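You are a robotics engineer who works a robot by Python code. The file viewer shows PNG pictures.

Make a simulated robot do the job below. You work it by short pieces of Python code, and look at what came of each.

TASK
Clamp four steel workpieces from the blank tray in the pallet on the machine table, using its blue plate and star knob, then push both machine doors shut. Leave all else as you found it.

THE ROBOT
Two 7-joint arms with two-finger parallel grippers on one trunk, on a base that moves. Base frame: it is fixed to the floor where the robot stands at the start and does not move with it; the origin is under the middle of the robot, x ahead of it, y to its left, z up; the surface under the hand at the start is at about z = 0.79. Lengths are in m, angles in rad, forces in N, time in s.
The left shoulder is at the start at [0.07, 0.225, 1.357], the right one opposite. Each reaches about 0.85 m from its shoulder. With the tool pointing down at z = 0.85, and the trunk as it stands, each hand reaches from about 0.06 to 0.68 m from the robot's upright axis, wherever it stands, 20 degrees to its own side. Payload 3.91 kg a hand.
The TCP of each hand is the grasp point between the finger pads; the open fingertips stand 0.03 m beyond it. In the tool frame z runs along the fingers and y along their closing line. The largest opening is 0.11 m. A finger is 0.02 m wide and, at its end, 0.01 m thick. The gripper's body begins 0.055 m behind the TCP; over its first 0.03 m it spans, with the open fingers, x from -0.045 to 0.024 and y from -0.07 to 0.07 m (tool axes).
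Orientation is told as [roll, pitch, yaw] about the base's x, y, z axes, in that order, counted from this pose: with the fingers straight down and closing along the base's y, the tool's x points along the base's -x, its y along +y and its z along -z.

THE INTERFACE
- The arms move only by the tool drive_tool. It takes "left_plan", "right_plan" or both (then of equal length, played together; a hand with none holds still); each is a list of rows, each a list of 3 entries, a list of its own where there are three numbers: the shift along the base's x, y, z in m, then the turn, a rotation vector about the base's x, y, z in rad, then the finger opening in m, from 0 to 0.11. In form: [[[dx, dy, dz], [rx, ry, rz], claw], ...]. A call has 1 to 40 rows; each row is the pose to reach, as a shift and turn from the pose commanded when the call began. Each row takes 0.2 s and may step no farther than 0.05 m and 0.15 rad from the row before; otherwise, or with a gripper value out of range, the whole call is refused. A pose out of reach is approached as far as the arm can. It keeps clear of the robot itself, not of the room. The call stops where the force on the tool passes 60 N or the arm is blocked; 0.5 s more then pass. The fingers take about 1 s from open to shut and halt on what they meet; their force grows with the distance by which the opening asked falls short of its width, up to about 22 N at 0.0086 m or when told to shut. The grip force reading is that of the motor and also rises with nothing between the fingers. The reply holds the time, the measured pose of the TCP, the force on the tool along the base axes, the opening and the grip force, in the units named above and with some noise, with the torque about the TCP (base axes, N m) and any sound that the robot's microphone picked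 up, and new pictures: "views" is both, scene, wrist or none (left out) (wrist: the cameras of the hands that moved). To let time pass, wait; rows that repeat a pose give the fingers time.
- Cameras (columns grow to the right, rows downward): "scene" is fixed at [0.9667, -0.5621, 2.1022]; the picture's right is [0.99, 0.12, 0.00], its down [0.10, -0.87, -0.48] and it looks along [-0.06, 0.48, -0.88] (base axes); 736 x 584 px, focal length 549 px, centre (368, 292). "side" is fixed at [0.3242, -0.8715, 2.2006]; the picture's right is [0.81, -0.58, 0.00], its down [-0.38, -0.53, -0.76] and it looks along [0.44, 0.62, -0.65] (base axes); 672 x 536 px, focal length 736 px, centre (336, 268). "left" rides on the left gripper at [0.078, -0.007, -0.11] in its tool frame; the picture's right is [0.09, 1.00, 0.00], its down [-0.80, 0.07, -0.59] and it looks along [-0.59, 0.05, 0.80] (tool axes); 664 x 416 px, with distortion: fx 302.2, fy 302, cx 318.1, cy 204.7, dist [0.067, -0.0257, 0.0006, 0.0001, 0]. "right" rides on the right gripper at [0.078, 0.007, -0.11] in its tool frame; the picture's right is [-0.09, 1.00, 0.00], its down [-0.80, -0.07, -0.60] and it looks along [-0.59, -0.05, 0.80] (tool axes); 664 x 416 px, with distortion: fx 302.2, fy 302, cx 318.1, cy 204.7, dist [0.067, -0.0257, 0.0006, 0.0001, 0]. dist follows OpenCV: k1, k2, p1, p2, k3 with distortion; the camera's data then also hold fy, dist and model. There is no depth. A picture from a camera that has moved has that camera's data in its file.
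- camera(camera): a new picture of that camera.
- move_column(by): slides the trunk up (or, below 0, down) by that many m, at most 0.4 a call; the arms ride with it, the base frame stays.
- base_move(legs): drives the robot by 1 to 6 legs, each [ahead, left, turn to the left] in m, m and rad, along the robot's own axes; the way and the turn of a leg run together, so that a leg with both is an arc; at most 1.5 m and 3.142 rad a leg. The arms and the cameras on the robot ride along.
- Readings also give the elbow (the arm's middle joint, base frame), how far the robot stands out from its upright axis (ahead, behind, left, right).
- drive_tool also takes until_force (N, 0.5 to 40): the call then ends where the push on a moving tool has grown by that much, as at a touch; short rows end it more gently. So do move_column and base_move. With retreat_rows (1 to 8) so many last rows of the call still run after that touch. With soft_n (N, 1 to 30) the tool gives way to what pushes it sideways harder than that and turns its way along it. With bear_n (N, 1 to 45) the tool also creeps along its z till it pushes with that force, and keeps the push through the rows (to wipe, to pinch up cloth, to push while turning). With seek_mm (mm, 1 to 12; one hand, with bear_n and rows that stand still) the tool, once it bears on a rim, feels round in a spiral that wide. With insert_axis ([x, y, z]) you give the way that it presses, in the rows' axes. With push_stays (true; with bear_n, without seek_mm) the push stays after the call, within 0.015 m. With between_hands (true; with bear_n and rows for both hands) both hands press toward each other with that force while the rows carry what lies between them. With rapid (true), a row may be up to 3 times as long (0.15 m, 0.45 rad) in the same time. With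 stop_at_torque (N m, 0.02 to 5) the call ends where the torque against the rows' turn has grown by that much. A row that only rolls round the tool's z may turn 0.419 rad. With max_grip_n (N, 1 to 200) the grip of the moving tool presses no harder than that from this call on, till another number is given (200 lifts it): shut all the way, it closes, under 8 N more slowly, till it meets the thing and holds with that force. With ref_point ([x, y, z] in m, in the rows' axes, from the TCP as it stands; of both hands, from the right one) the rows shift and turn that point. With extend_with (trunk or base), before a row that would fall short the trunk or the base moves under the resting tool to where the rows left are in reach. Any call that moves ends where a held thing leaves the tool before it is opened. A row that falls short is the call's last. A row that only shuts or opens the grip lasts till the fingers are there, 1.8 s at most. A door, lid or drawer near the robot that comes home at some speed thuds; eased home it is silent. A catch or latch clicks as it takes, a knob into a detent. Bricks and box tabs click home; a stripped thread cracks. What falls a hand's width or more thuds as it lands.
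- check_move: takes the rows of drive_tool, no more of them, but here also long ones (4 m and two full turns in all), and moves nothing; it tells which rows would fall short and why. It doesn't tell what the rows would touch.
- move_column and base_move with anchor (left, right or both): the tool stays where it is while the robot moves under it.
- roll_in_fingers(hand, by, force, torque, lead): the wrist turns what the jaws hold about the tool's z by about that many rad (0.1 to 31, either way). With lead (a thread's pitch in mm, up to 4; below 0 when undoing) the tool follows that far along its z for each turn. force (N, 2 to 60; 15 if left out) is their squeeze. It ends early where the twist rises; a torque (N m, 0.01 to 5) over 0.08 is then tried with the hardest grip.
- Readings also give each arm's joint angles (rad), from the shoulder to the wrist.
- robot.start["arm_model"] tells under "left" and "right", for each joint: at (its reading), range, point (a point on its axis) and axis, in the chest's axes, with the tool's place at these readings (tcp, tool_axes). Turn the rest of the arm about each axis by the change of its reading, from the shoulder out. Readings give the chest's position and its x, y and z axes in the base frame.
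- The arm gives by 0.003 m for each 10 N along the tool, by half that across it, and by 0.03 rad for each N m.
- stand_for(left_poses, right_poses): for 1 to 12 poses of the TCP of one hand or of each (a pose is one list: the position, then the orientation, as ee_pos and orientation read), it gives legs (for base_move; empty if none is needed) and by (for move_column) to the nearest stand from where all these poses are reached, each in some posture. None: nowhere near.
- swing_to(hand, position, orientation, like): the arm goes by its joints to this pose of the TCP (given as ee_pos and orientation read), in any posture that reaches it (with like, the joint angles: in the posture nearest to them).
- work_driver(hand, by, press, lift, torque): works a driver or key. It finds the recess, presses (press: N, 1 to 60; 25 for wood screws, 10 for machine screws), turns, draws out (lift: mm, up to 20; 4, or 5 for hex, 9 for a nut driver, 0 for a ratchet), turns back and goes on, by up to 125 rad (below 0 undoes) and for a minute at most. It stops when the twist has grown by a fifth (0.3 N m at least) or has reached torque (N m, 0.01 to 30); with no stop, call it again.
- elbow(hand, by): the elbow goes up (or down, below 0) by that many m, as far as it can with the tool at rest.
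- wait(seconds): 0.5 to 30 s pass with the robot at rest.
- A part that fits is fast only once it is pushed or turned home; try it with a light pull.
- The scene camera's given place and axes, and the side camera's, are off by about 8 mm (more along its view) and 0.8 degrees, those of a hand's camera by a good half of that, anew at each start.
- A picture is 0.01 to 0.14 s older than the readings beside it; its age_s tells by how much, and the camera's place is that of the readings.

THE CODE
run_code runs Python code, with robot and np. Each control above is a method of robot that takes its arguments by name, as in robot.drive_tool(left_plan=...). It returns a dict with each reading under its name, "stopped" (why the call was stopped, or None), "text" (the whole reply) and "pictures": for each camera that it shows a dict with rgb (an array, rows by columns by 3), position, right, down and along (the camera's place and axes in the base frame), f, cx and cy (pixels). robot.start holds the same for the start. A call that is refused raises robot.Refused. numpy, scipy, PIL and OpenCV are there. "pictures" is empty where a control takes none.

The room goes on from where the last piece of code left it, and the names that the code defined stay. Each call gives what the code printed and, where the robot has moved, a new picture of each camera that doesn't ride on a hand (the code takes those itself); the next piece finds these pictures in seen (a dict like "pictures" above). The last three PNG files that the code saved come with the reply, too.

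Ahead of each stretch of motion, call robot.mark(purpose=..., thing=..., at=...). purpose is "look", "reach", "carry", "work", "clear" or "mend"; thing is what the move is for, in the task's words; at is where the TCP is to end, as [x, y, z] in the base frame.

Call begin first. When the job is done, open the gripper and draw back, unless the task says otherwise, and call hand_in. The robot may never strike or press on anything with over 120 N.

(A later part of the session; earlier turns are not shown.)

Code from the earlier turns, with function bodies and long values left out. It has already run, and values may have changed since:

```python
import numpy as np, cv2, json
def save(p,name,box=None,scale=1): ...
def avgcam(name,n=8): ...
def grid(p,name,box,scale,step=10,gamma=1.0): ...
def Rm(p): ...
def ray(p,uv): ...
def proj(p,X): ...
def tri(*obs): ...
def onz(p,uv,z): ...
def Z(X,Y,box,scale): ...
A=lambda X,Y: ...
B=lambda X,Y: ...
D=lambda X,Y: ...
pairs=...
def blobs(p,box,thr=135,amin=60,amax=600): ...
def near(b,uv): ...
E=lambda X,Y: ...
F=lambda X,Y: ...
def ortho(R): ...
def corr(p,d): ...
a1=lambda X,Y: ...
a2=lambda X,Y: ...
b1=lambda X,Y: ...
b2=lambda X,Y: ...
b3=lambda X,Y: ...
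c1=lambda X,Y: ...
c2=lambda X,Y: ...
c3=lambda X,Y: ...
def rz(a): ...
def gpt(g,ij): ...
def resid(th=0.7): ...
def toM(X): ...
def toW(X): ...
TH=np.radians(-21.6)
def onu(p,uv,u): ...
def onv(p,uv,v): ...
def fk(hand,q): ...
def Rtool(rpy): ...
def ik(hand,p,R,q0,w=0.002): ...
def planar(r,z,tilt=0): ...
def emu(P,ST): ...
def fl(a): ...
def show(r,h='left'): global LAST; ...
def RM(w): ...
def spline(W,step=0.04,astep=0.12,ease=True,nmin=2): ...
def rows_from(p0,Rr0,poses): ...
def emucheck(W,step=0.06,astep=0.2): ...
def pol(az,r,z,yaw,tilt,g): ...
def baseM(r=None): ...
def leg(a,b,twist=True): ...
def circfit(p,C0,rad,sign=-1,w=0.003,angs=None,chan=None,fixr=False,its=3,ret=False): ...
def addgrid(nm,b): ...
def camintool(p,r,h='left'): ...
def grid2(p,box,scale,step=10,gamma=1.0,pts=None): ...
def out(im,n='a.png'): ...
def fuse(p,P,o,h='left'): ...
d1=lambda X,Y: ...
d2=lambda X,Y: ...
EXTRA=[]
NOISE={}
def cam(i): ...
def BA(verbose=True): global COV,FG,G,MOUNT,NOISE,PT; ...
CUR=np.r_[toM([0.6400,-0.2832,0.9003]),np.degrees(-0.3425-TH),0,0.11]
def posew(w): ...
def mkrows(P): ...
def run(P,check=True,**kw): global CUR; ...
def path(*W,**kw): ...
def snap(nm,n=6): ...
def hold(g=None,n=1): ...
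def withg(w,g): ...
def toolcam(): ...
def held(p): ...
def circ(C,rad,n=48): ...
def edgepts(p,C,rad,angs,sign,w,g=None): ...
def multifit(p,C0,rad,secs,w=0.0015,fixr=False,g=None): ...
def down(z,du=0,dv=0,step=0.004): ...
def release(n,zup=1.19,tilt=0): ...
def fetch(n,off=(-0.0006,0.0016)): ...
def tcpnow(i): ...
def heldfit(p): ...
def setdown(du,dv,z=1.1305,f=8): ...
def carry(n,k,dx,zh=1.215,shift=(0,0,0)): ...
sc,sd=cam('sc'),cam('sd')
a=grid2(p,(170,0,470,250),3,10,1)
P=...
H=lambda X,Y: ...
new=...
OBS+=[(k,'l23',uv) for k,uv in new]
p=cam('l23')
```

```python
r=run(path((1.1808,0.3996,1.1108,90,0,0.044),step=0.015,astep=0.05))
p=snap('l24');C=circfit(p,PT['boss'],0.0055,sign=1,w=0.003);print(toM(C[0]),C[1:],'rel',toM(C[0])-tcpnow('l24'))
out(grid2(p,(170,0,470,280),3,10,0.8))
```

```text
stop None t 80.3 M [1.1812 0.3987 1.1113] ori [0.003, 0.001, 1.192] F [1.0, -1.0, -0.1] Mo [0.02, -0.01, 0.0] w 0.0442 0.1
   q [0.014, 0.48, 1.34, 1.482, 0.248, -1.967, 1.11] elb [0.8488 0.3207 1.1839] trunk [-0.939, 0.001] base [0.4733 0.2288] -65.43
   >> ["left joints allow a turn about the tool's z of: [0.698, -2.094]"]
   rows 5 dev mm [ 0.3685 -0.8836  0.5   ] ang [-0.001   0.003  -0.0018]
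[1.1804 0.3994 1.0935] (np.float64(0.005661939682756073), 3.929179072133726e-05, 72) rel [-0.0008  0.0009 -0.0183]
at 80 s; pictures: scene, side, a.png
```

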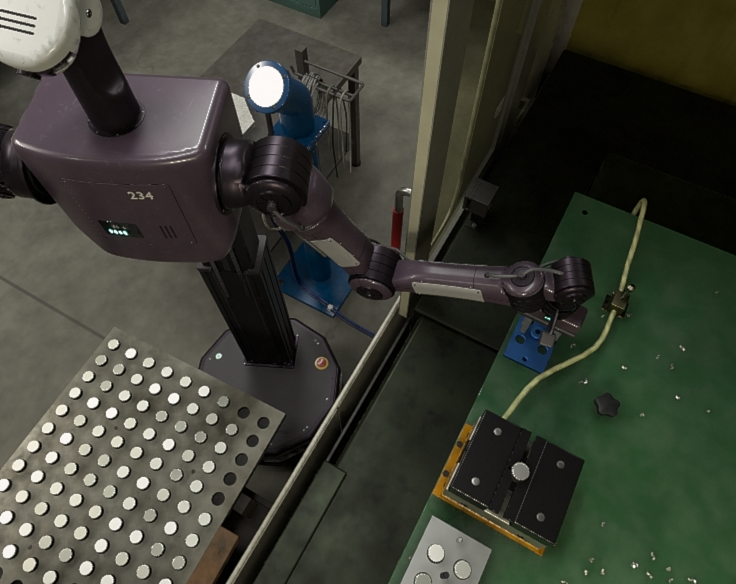

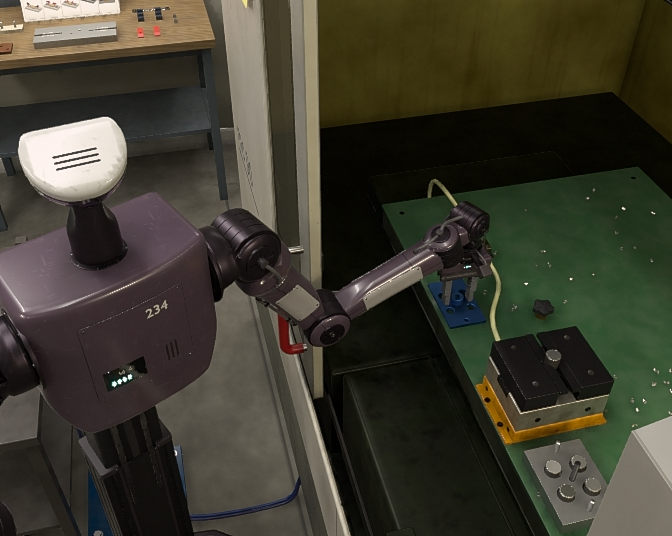

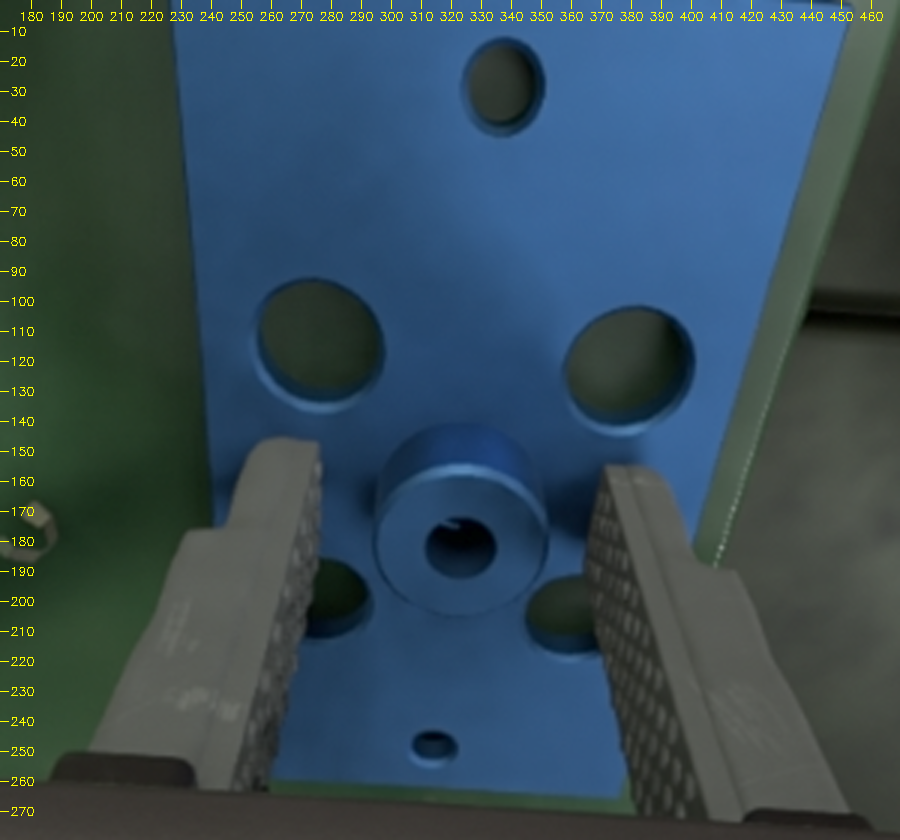

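```python
r=run(hold(0));p=snap('l25');pg=p
assert 0.025<r['left_width']<0.031
robot.mark(purpose='carry',thing='blue plate onto the pallet',at=fl(toW([1.199,-0.091,1.152])))
u,v=CUR[:2]
P=path((u+0.001,v,1.121,90,0,0),(1.20,0.40,1.155,90,6,0),pol(11,0.58,1.22,90,6,0),pol(0,0.632,1.275,90,1,0),pol(-17,0.636,1.282,90,0,0),pol(-31,0.633,1.272,90,0,0),(1.2015,-0.0915,1.222,90,0,0),(1.1988,-0.0912,1.198,90,0,0),step=0.035)
r=run(P)
p=snap('l26');sd26=avgcam('side')
out(np.hstack([grid2(pg,(170,0,520,280),2,20,0.8),grid2(p,(170,0,520,280),2,20,0.8)]),'b.png');out(grid2(p,(0,0,664,416),2,50,0.8));out(grid2(sd26,(510,410,630,536),7,10,0.8),'c.png')
```

```text
stop None t 81.2 M [1.1814 0.3986 1.1114] ori [0.001, -0.003, 1.19] F [-1.0, -0.3, -0.1] Mo [0.01, -0.07, 0.01] w 0.0278 22.6
   q [0.01, 0.478, 1.34, 1.485, 0.248, -1.963, 1.112] elb [0.8488 0.3207 1.1839] trunk [-0.939, 0.001] base [0.4733 0.2288] -65.43
   >> ["left joints allow a turn about the tool's z of: [0.698, -2.094]"]
   rows 1 dev mm [ 0.6281 -0.9959  0.6   ] ang [ 0.003   0.001  -0.0038]
stop stopped in row 17 (left hand): the held thing left the tool; the commanded pose is now the measured one t 85.9 M [1.3057 0.0565 1.2826] ori [0.001, 0.003, 1.195] F [0.3, -0.4, 0.1] Mo [0.01, -0.05, 0.04] w 0.0001 17.1
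   q [1.087, 0.763, 0.23, 0.721, 0.307, -1.96, 1.642] elb [0.981  0.1666 1.3618] trunk [-0.938, 0.002] base [0.4734 0.2288] -65.43
   >> ["left joints allow a turn about the tool's z of: [1.571, -1.92]", 'stopped in row 17 (left hand): the held thing left the tool; the commanded pose is now the measured one']
at 86 s; pictures: scene, side, b.png, a.png, c.png
```

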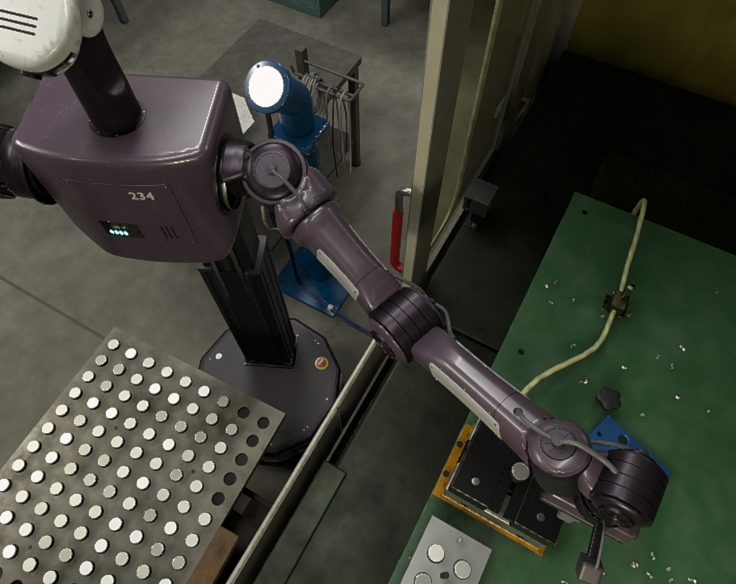

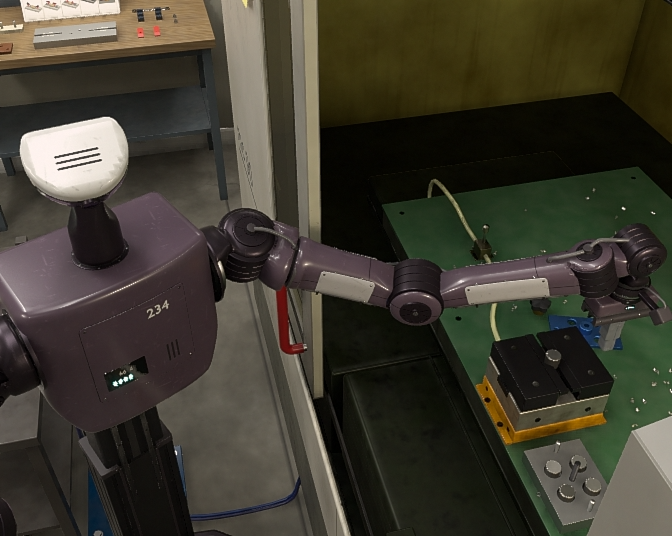

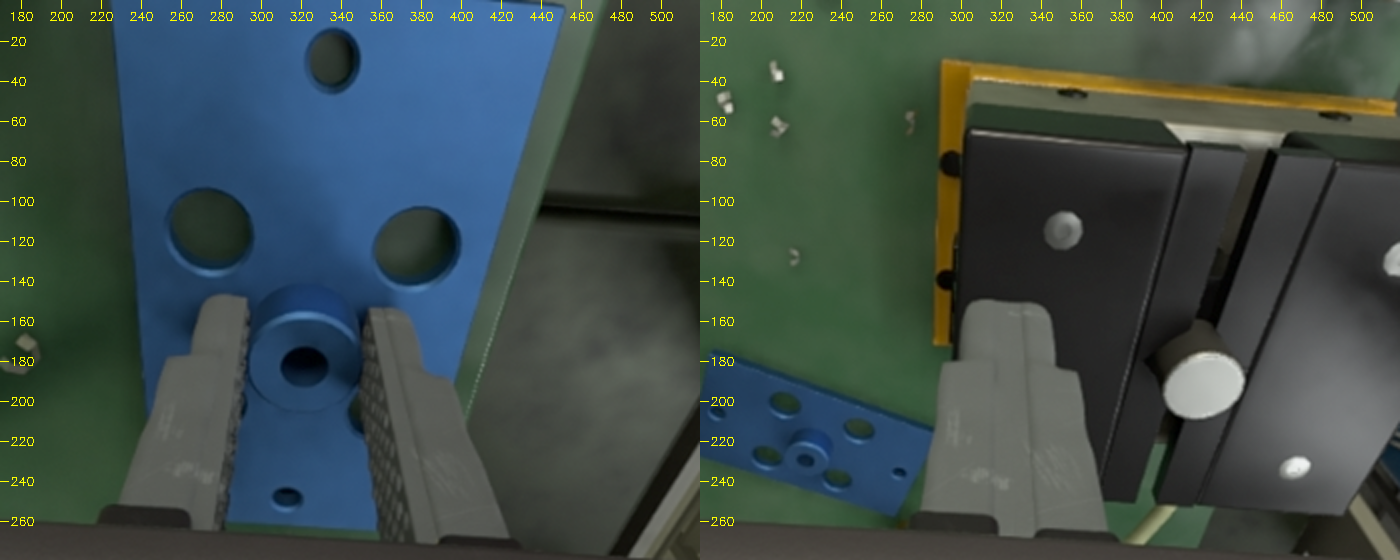

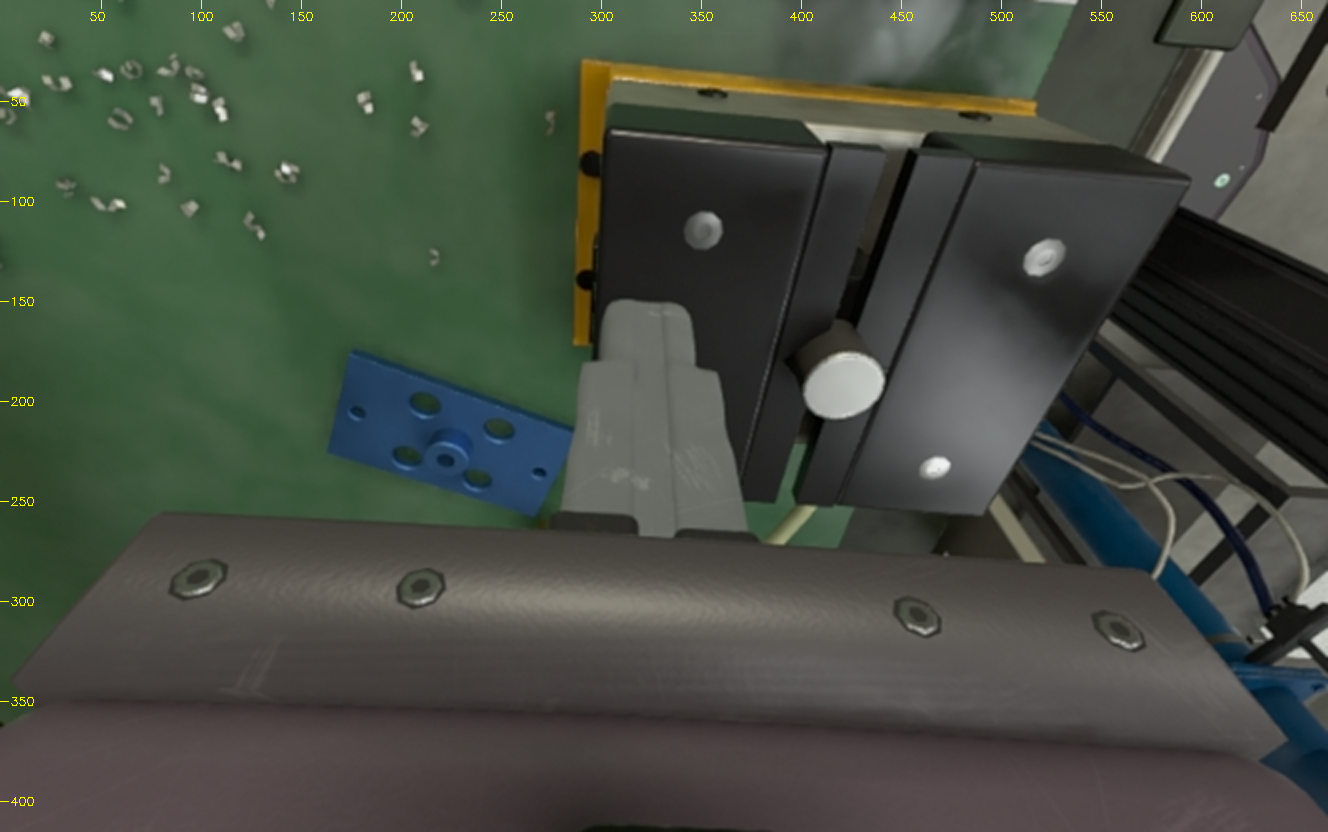

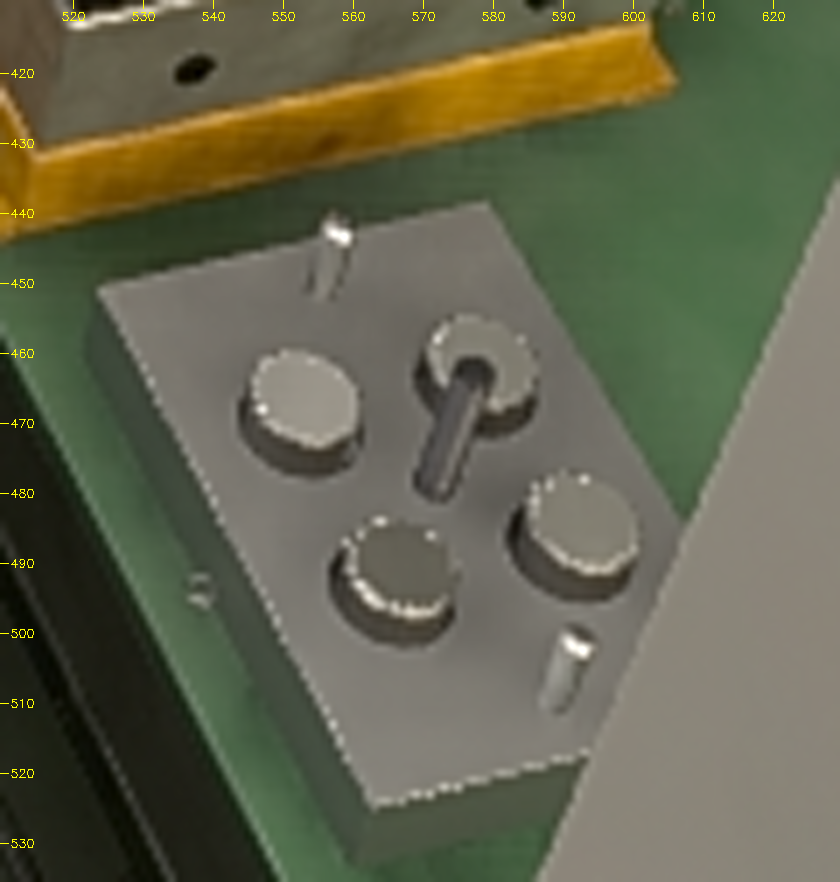

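```python
print(r['text']);print(np.array(P)[:19,:5])
sc26=avgcam('scene')
print('vise corner proj',proj(p,toW([1.3195,0.0212,1.199])),proj(p,toW([1.2335,0.0921,1.2112])))
for nm,uv,z in(('h1',(178.3,206.3),1.0783),('h2',(269.5,236),1.0783),('boss',(222.5,229.8),1.0935),('c1',(176,176),1.0783),('c2',(164,225),1.0783),('c3',(267.5,258),1.0783)): print(nm,toM(onz(p,uv,z)))
out(grid2(p,(150,160,300,275),8,10,0.7))
out(np.hstack([grid2(sc26,(570,370,690,490),7,10,0.7),grid2(sd26,(515,270,635,390),7,10,0.7)]),'b.png')
l2,l1_,l0=cam('l2'),cam('l1'),cam('l0')
print('seam bottom',[ (toM(X),e) for X,e in [tri((l2,(189,56)),(l0,(247,87))),tri((l2,(101,109)),(l0,(226,123)))]])
```

```text
time_s: 85.9
left_ee_pos: [1.2348, -0.4281, 1.2826]
left_orientation: [0.001, 0.003, 1.195]
left_force: [0.3, -0.4, 0.1]
left_moment: [0.01, -0.05, 0.04]
left_width: 0.0001
left_grasp_force: 17.1
left_joint angles: [1.087, 0.763, 0.23, 0.721, 0.307, -1.96, 1.642]
left_elbow: [0.9735, -0.2062, 1.3618]
right_ee_pos: [0.2047, -0.4781, 1.4185]
right_orientation: [0.0, 0.002, -1.515]
right_force: [0.9, 0.1, 0.6]
right_moment: [0.01, 0.02, 0.01]
right_width: 0.11
right_grasp_force: 0.0
right_joint angles: [-0.461, 2.545, 0.513, 1.473, -1.463, 0.85, 2.009]
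right_elbow: [0.1494, -0.1814, 1.6635]
left joints allow a turn about the tool's z of: [1.571, -1.92]
trunk travel left (down, up): [-0.938, 0.002]
robot x, y, heading: [0.5244, 0.0385, -1.519]
stands out: [0.605, 0.265, 0.746, 0.46]
chest position: [0.5243, 0.0344, 1.4438]
chest axes: [[0.0556, -0.9985, -0.003], [0.9985, 0.0556, -0.002], [0.0021, -0.0029, 1.0]]
stopped in row 17 (left hand): the held thing left the tool; the commanded pose is now the measured one
[[ 1.182   0.3996  1.1219 90.      0.0113]
 [ 1.1904  0.3998  1.1413 90.      3.6354]
 [ 1.2106  0.3988  1.1677 90.      6.    ]
 [ 1.2345  0.3913  1.1899 90.      6.    ]
 [ 1.259   0.3795  1.2095 90.      6.    ]
 [ 1.2814  0.3632  1.2285 90.      5.8156]
 [ 1.3008  0.3414  1.245  90.      4.6894]
 [ 1.3175  0.3159  1.259  90.      3.1821]
 [ 1.33    0.2868  1.27   90.      1.7233]
 [ 1.3342  0.2542  1.2755 90.      0.9304]
 [ 1.3326  0.2208  1.2777 90.      0.6214]
 [ 1.3293  0.1874  1.2794 90.      0.3803]
 [ 1.3248  0.1542  1.2807 90.      0.1976]
 [ 1.3194  0.121   1.2815 90.      0.0715]
 [ 1.3132  0.0881  1.282  90.      0.0064]
 [ 1.3056  0.0553  1.2818 90.      0.    ]
 [ 1.2951  0.0235  1.281  90.      0.    ]
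 [ 1.2821 -0.0074  1.2793 90.      0.    ]
 [ 1.2663 -0.0369  1.2767 90.      0.    ]]
vise corner proj [[301.8767  66.0251]] [[420.4954 192.5688]]
h1 [1.4684 0.2243 1.0783]
h2 [1.3558 0.2653 1.0783]
boss [1.4127 0.2454 1.0935]
c1 [1.4628 0.1795 1.0783]
c2 [1.4922 0.257  1.0783]
c3 [1.359  0.3085 1.0783]
seam bottom [(array([0.8587, 0.1319, 0.0876]), [0.004, 0.004]), (array([0.8343, 0.1387, 0.5342]), [0.0008, 0.0008])]
at 86 s; pictures: a.png, b.png
```

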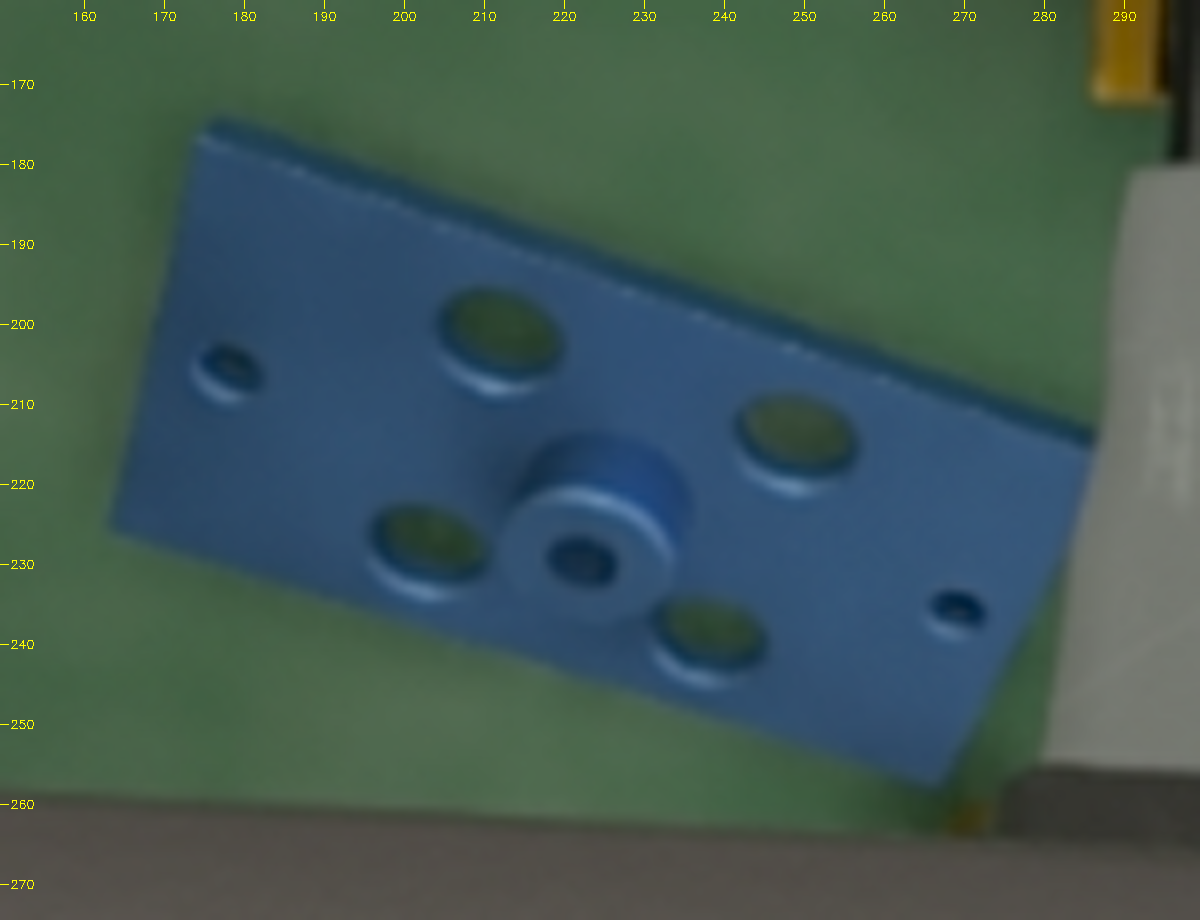

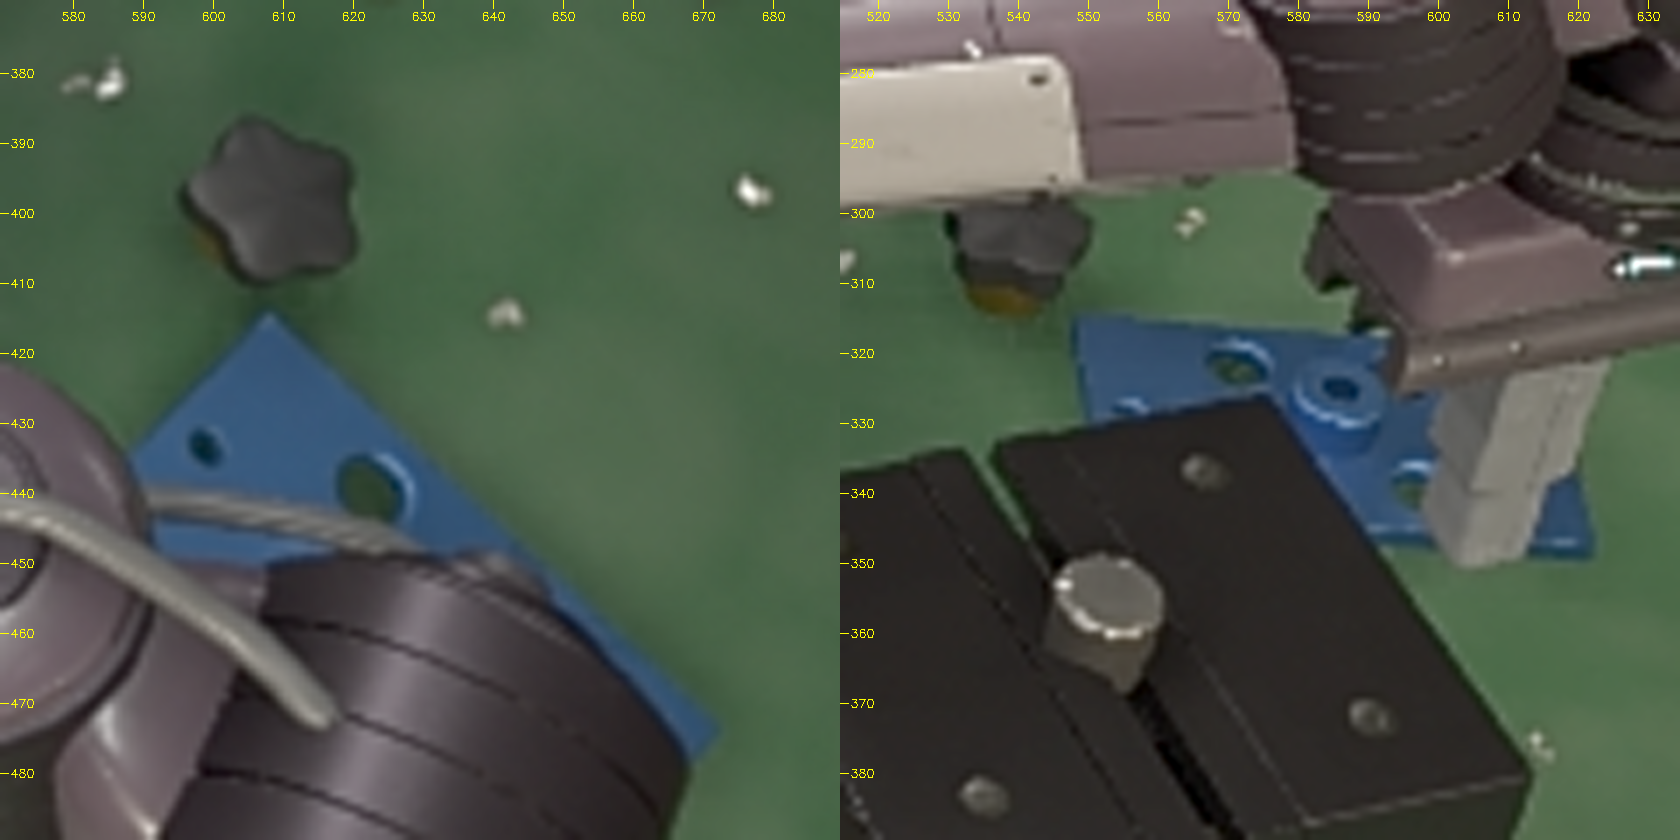

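```python
def shoulder(): 
    ch=np.array(LAST['chest position']);b=baseM();return (toM(ch)+rz(b[2])@[0.0642,0.2265,0])[:2]
print(shoulder())
PLc=np.array([1.4124,0.2450])
robot.mark(purpose='mend',thing='blue plate, dropped behind the vise',at=fl(toW([*PLc,1.109])))
b=baseM();r=robot.base_move(legs=[leg(b,b+[0.072,0.072,0])]);show(r);print([l for l in r['text'].split('\n') if not l.startswith(('left_','right_'))])
SH=shoulder();print('SH',SH,[np.linalg.norm(SH-x) for x in (PLc,[1.199,-0.091],[1.348,0.331])])
p=snap('l27');CUR=np.r_[tcpnow('l27'),np.degrees(r['left_orientation'][2]-TH),0,0];print(CUR)
out(grid2(p,(0,0,664,416),2,50,0.8))
```

```text
[0.7075 0.2608]
stop None t 87.7 M [1.3812 0.1332 1.2816] ori [0.002, 0.003, 1.199] F [-0.5, -0.4, -0.2] Mo [-0.02, 0.08, -0.01] w 0.0001 17.3
   q [1.087, 0.763, 0.23, 0.721, 0.307, -1.96, 1.642] elb [1.0515 0.2436 1.3589] trunk [-0.938, 0.002] base [0.5445 0.2999] -65.03
['time_s: 87.7', 'trunk travel left (down, up): [-0.938, 0.002]', 'robot x, y, heading: [0.6167, 0.0784, -1.512]', 'stands out: [0.605, 0.265, 0.748, 0.457]', 'chest position: [0.6233, 0.0763, 1.4433]', 'chest axes: [[0.0583, -0.9983, -0.0032], [0.9983, 0.0583, -0.0039], [0.0041, -0.0029, 1.0]]']
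SH [0.7839 0.3378] [np.float64(0.6353416628892553), np.float64(0.5968287087544487), np.float64(0.5641680422714627)]
[ 1.3813  0.1328  1.2813 90.2976  0.      0.    ]
at 88 s; pictures: scene, side, a.png
```

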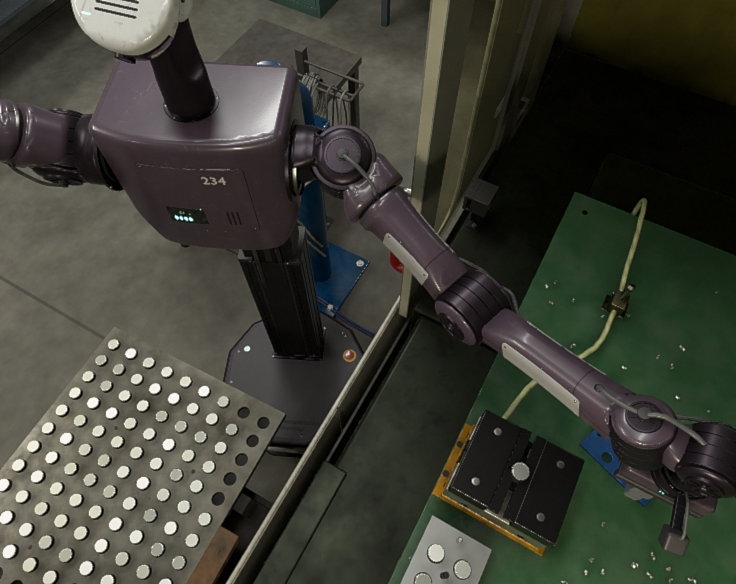

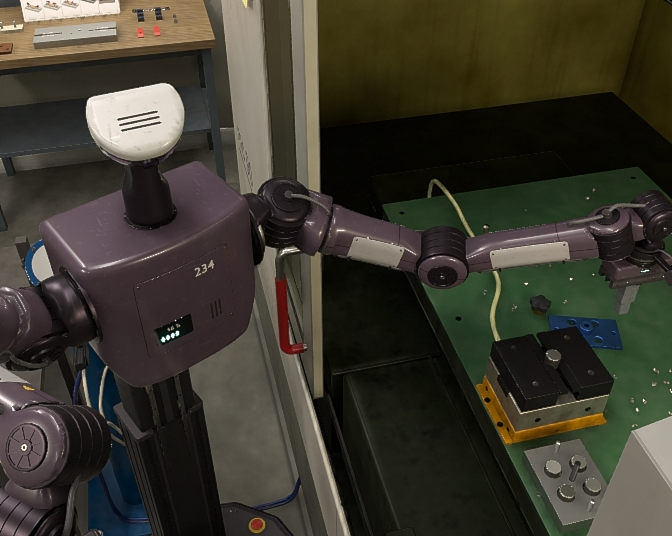

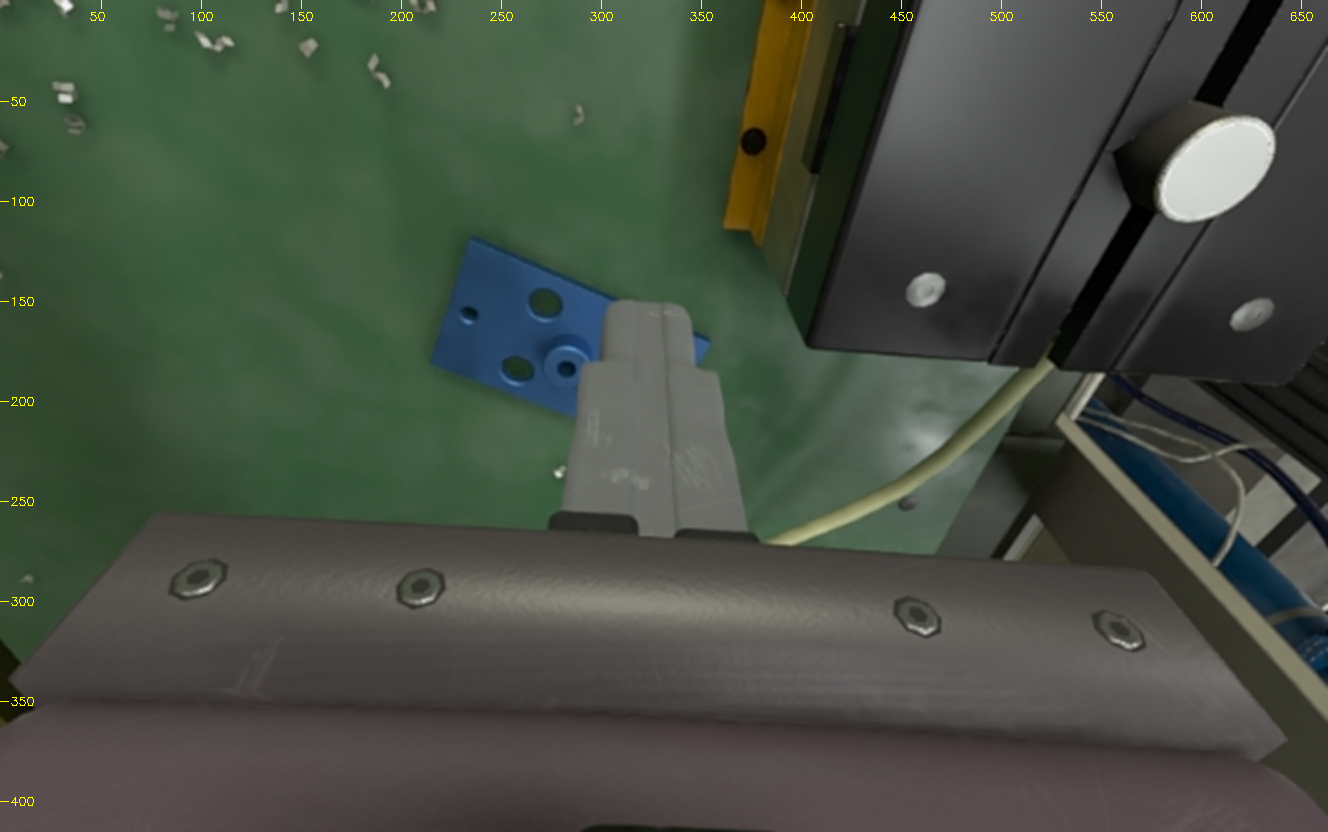

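```python
print(toM(onz(p,(283,184.3),1.0935)),toM(onz(p,(234,157.5),1.0783)))
r=run(path((1.405,0.225,1.21,76,0,0.046),(*PLc,1.16,70,0,0.046),(*PLc,1.132,70,0,0.046),step=0.04))
p=snap('l28');C=circfit(p,toW([*PLc,1.0935]),0.0055,sign=1,w=0.003);print(toM(C[0]),C[1:],'rel',toM(C[0])-tcpnow('l28'))
out(grid2(p,(130,30,530,280),4,10,0.8))
```

```text
[1.4129 0.247  1.0935] [1.4693 0.2261 1.0783]
stop None t 90.2 M [1.4099 0.2417 1.1326] ori [0.0, 0.006, 0.847] F [-0.5, -0.6, -0.3] Mo [0.04, 0.0, 0.02] w 0.0459 0.1
   q [0.806, 0.826, 0.611, 0.56, 0.155, -1.639, 1.223] elb [1.0488 0.293  1.3197] trunk [-0.938, 0.002] base [0.5443 0.2996] -65.03
   >> ["left joints allow a turn about the tool's z of: [4.887, -2.269]"]
   rows 8 dev mm [-2.4668 -3.2957  0.6   ] ang [-0.0056  0.002   0.0023]
[1.4133 0.2459 1.0935] (np.float64(0.005619889105652678), 3.777567785052992e-05, 72) rel [ 0.0032  0.0042 -0.0389]
at 90 s; pictures: scene, side, a.png
```

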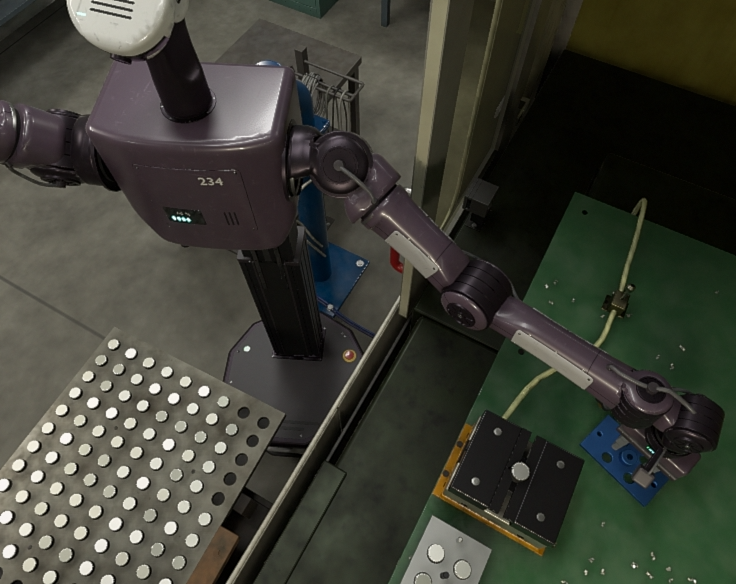

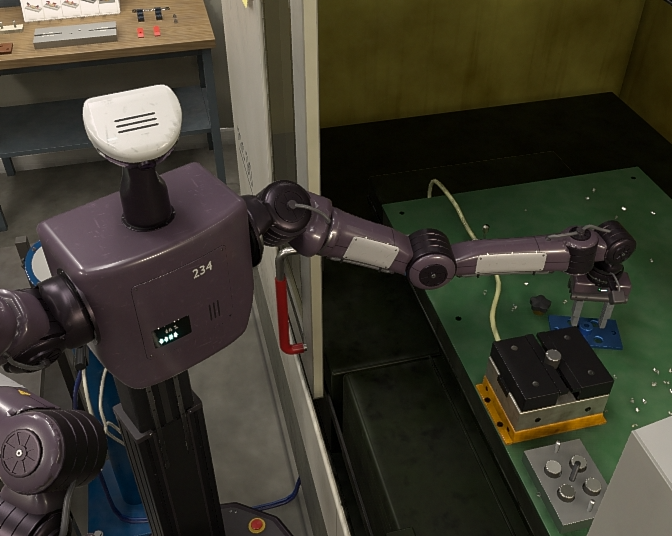

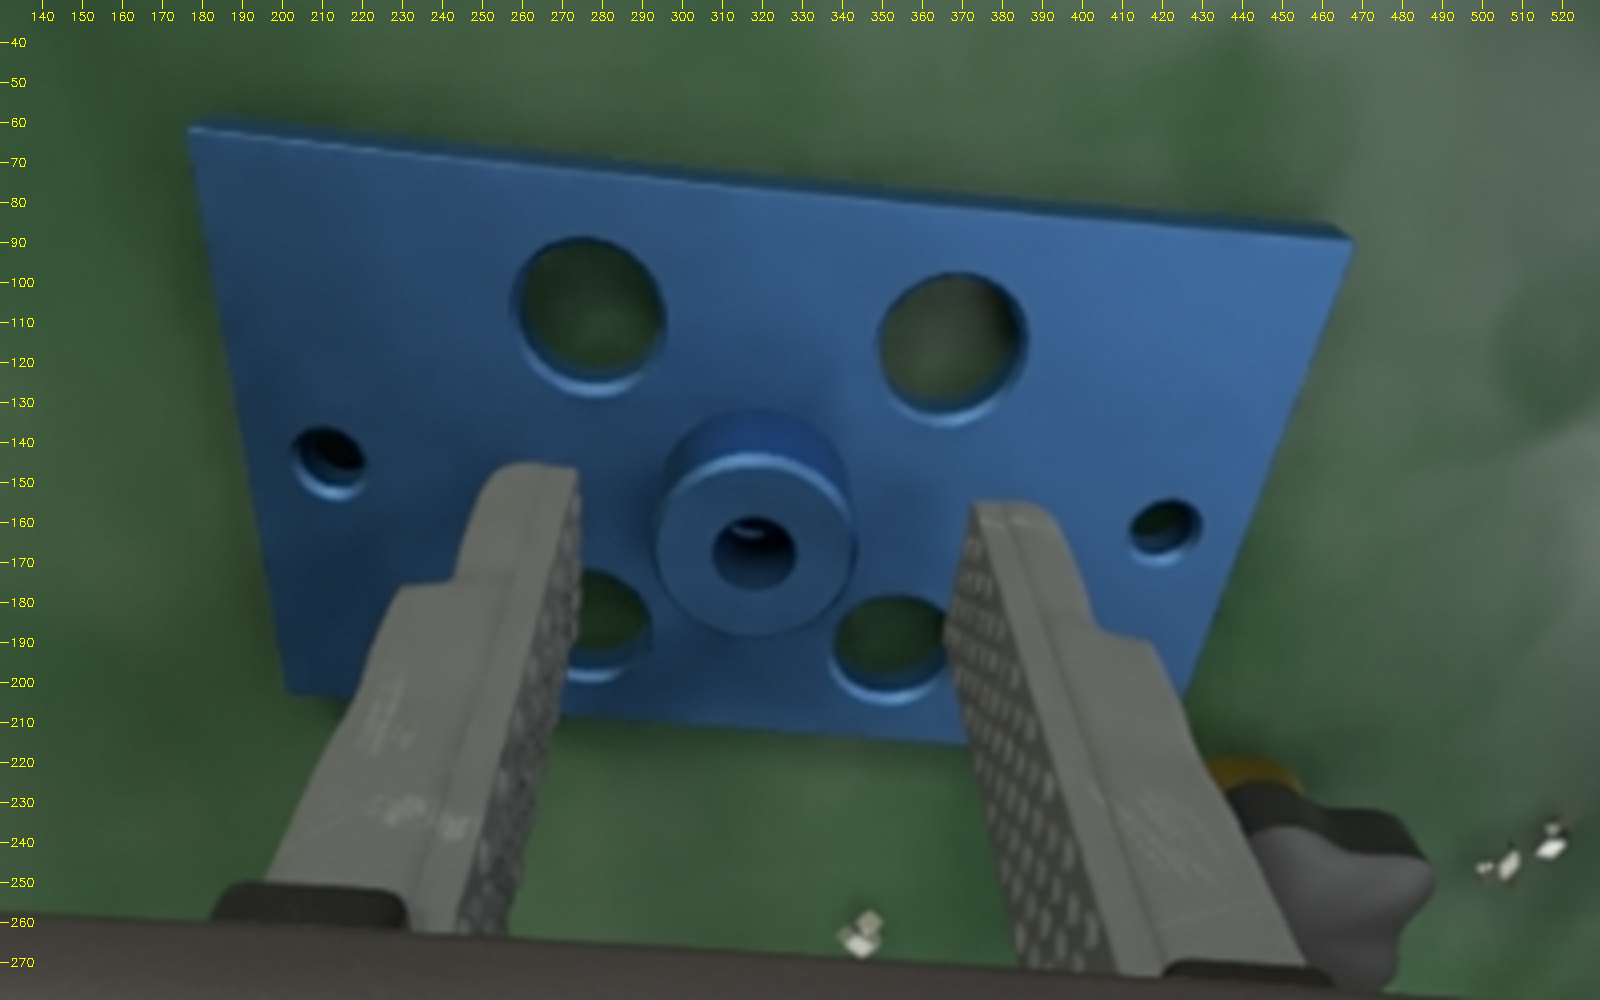

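```python
H=lambda X,Y:Z(X,Y,(130,30),4)
a_,b_=toM(onz(p,H(329,464),1.0783)),toM(onz(p,H(1165,533),1.0783));print(a_,b_,np.degrees(np.arctan2(*(a_-b_)[[1,0]])))
a_,b_=toM(onz(p,H(187,129),1.0783)),toM(onz(p,H(1354,242),1.0783));print(a_,b_,np.degrees(np.arctan2(*(a_-b_)[[1,0]])))
CUR[:3]=tcpnow('l28')
P=path((1.4133,0.2459,1.122,70,0,0.046),(1.4133,0.2459,1.1065,70,0,0.046),step=0.005,ease=False)
r=run(P,until_force=3)
p=snap('l29');C=circfit(p,toW([*PLc,1.0935]),0.0055,sign=1,w=0.003);print(toM(C[0]),C[1:],'rel',toM(C[0])-tcpnow('l29'))
out(grid2(p,(130,30,530,280),3,10,0.8))
```

```text
[1.4693 0.225  1.0783] [1.3572 0.2663 1.0783] -20.21186414023211
[1.4653 0.1822 1.0783] [1.3326 0.2312 1.0783] -20.26096751547861
stop None t 92.0 M [1.4116 0.2464 1.1075] ori [-0.002, 0.005, 0.848] F [1.4, 0.0, 1.0] Mo [0.06, 0.0, -0.07] w 0.0457 0.0
   q [0.833, 0.843, 0.609, 0.447, 0.14, -1.55, 1.225] elb [1.0524 0.2933 1.3274] trunk [-0.938, 0.002] base [0.5443 0.2996] -65.03
   >> ["left joints allow a turn about the tool's z of: [4.712, -2.094]"]
   rows 6 dev mm [-1.6606  0.4593  1.    ] ang [-0.0054 -0.0002  0.0033]
[1.4115 0.2452 1.0935] (np.float64(0.005628098863560213), 3.731953159204953e-05, 72) rel [ 0.0002 -0.0008 -0.0139]
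at 93 s; pictures: scene, side, a.png
```

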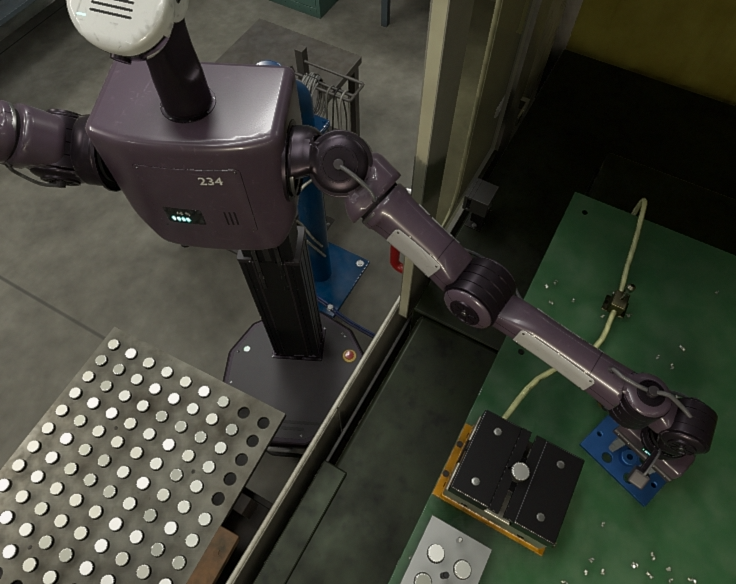

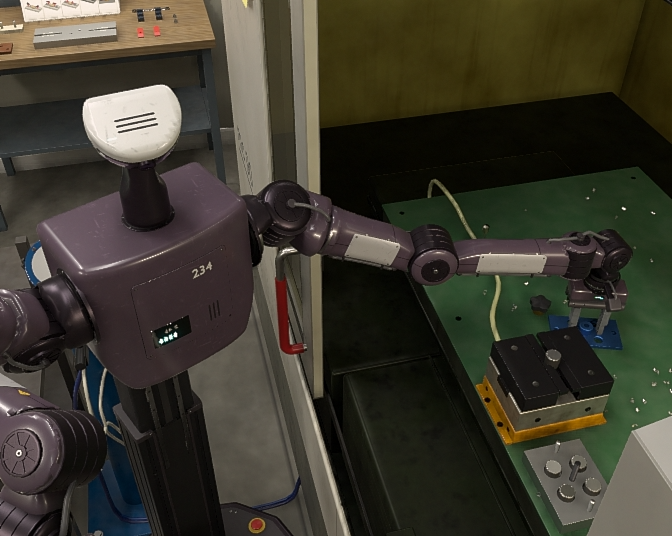

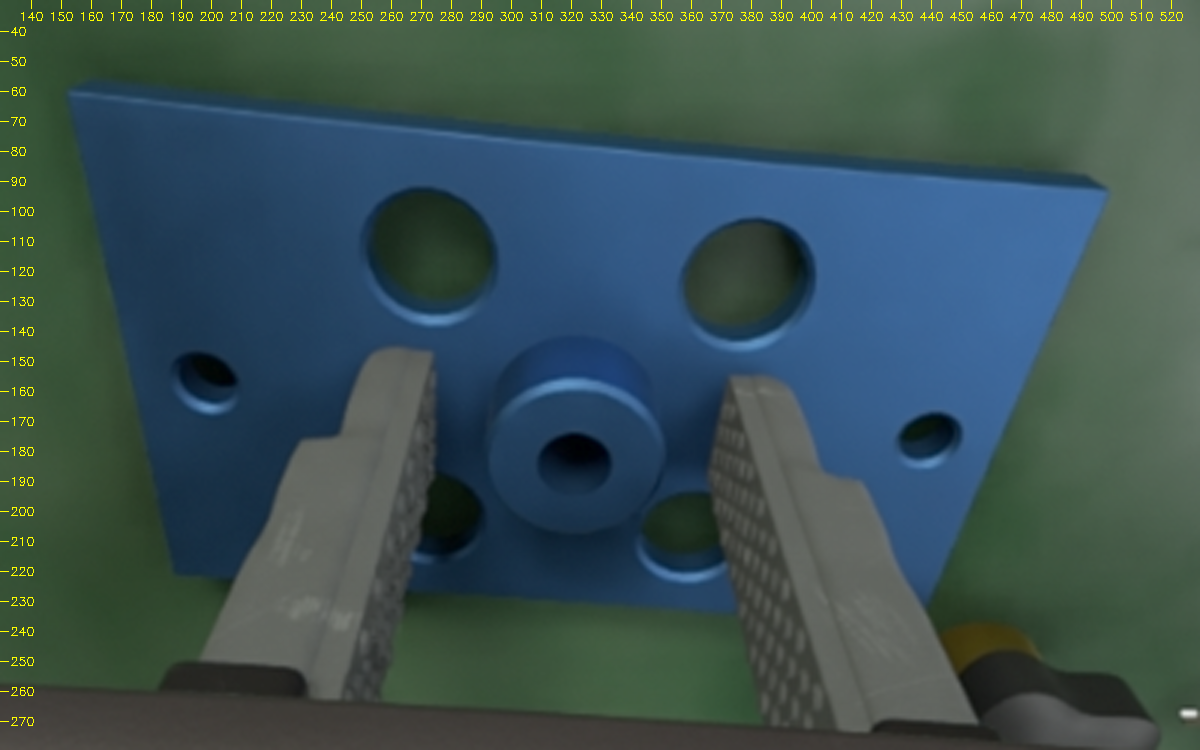

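```python
r=run(hold(0));pa=snap('l30')
r=run(path((CUR[0],CUR[1]-0.002,CUR[2]+0.012,70,0,0),step=0.005));pb=snap('l31')
r=robot.wait(seconds=1.5);show(r);pc=snap('l32')
for q in(pa,pb,pc):
    q=held(q);C=circfit(q,[0,0,-0.014],0.0055,sign=1,w=0.003);print(toM(C[0]),C[1:])
out(np.vstack([grid2(q,(130,30,530,260),2,20,0.8) for q in(pa,pb,pc)]))
```

```text
stop None t 94.8 M [1.4118 0.2462 1.1076] ori [-0.001, 0.005, 0.848] F [-0.1, 0.4, 0.7] Mo [0.09, 0.02, 0.02] w 0.0276 21.9
   q [0.843, 0.848, 0.6, 0.431, 0.136, -1.545, 1.229] elb [1.0535 0.2912 1.3294] trunk [-0.938, 0.002] base [0.5443 0.2996] -65.03
   >> ["left joints allow a turn about the tool's z of: [4.712, -2.094]"]
   rows 1 dev mm [-1.494   0.3102  1.1   ] ang [-0.005   0.0008  0.0033]
stop None t 96.5 M [1.4123 0.2438 1.1195] ori [-0.001, 0.005, 0.848] F [0.6, 0.8, -2.2] Mo [0.06, -0.01, -0.02] w 0.0276 21.4
   q [0.836, 0.841, 0.599, 0.476, 0.148, -1.581, 1.223] elb [1.05   0.2907 1.3294] trunk [-0.938, 0.002] base [0.5443 0.2996] -65.03
   >> ["left joints allow a turn about the tool's z of: [4.712, -2.094]"]
   rows 5 dev mm [-0.9824 -0.0685  1.    ] ang [-0.005   0.0008  0.0033]
stop None t 98.0 M [1.4124 0.2439 1.1195] ori [-0.001, 0.005, 0.848] F [-0.8, -0.3, -2.9] Mo [0.05, -0.04, 0.0] w 0.0276 22.2
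   q [0.836, 0.841, 0.599, 0.476, 0.148, -1.581, 1.223] elb [1.05   0.2907 1.3294] trunk [-0.938, 0.002] base [0.5443 0.2996] -65.03
[-0.0007  0.     -0.014 ] (np.float64(0.005631952566159847), 4.044435776426108e-05, 72)
[-0.0007  0.     -0.014 ] (np.float64(0.005645951734501464), 4.012118326969299e-05, 72)
[-0.0007  0.     -0.014 ] (np.float64(0.005650614455660917), 4.275259301563883e-05, 72)
at 98 s; pictures: scene, side, a.png
```

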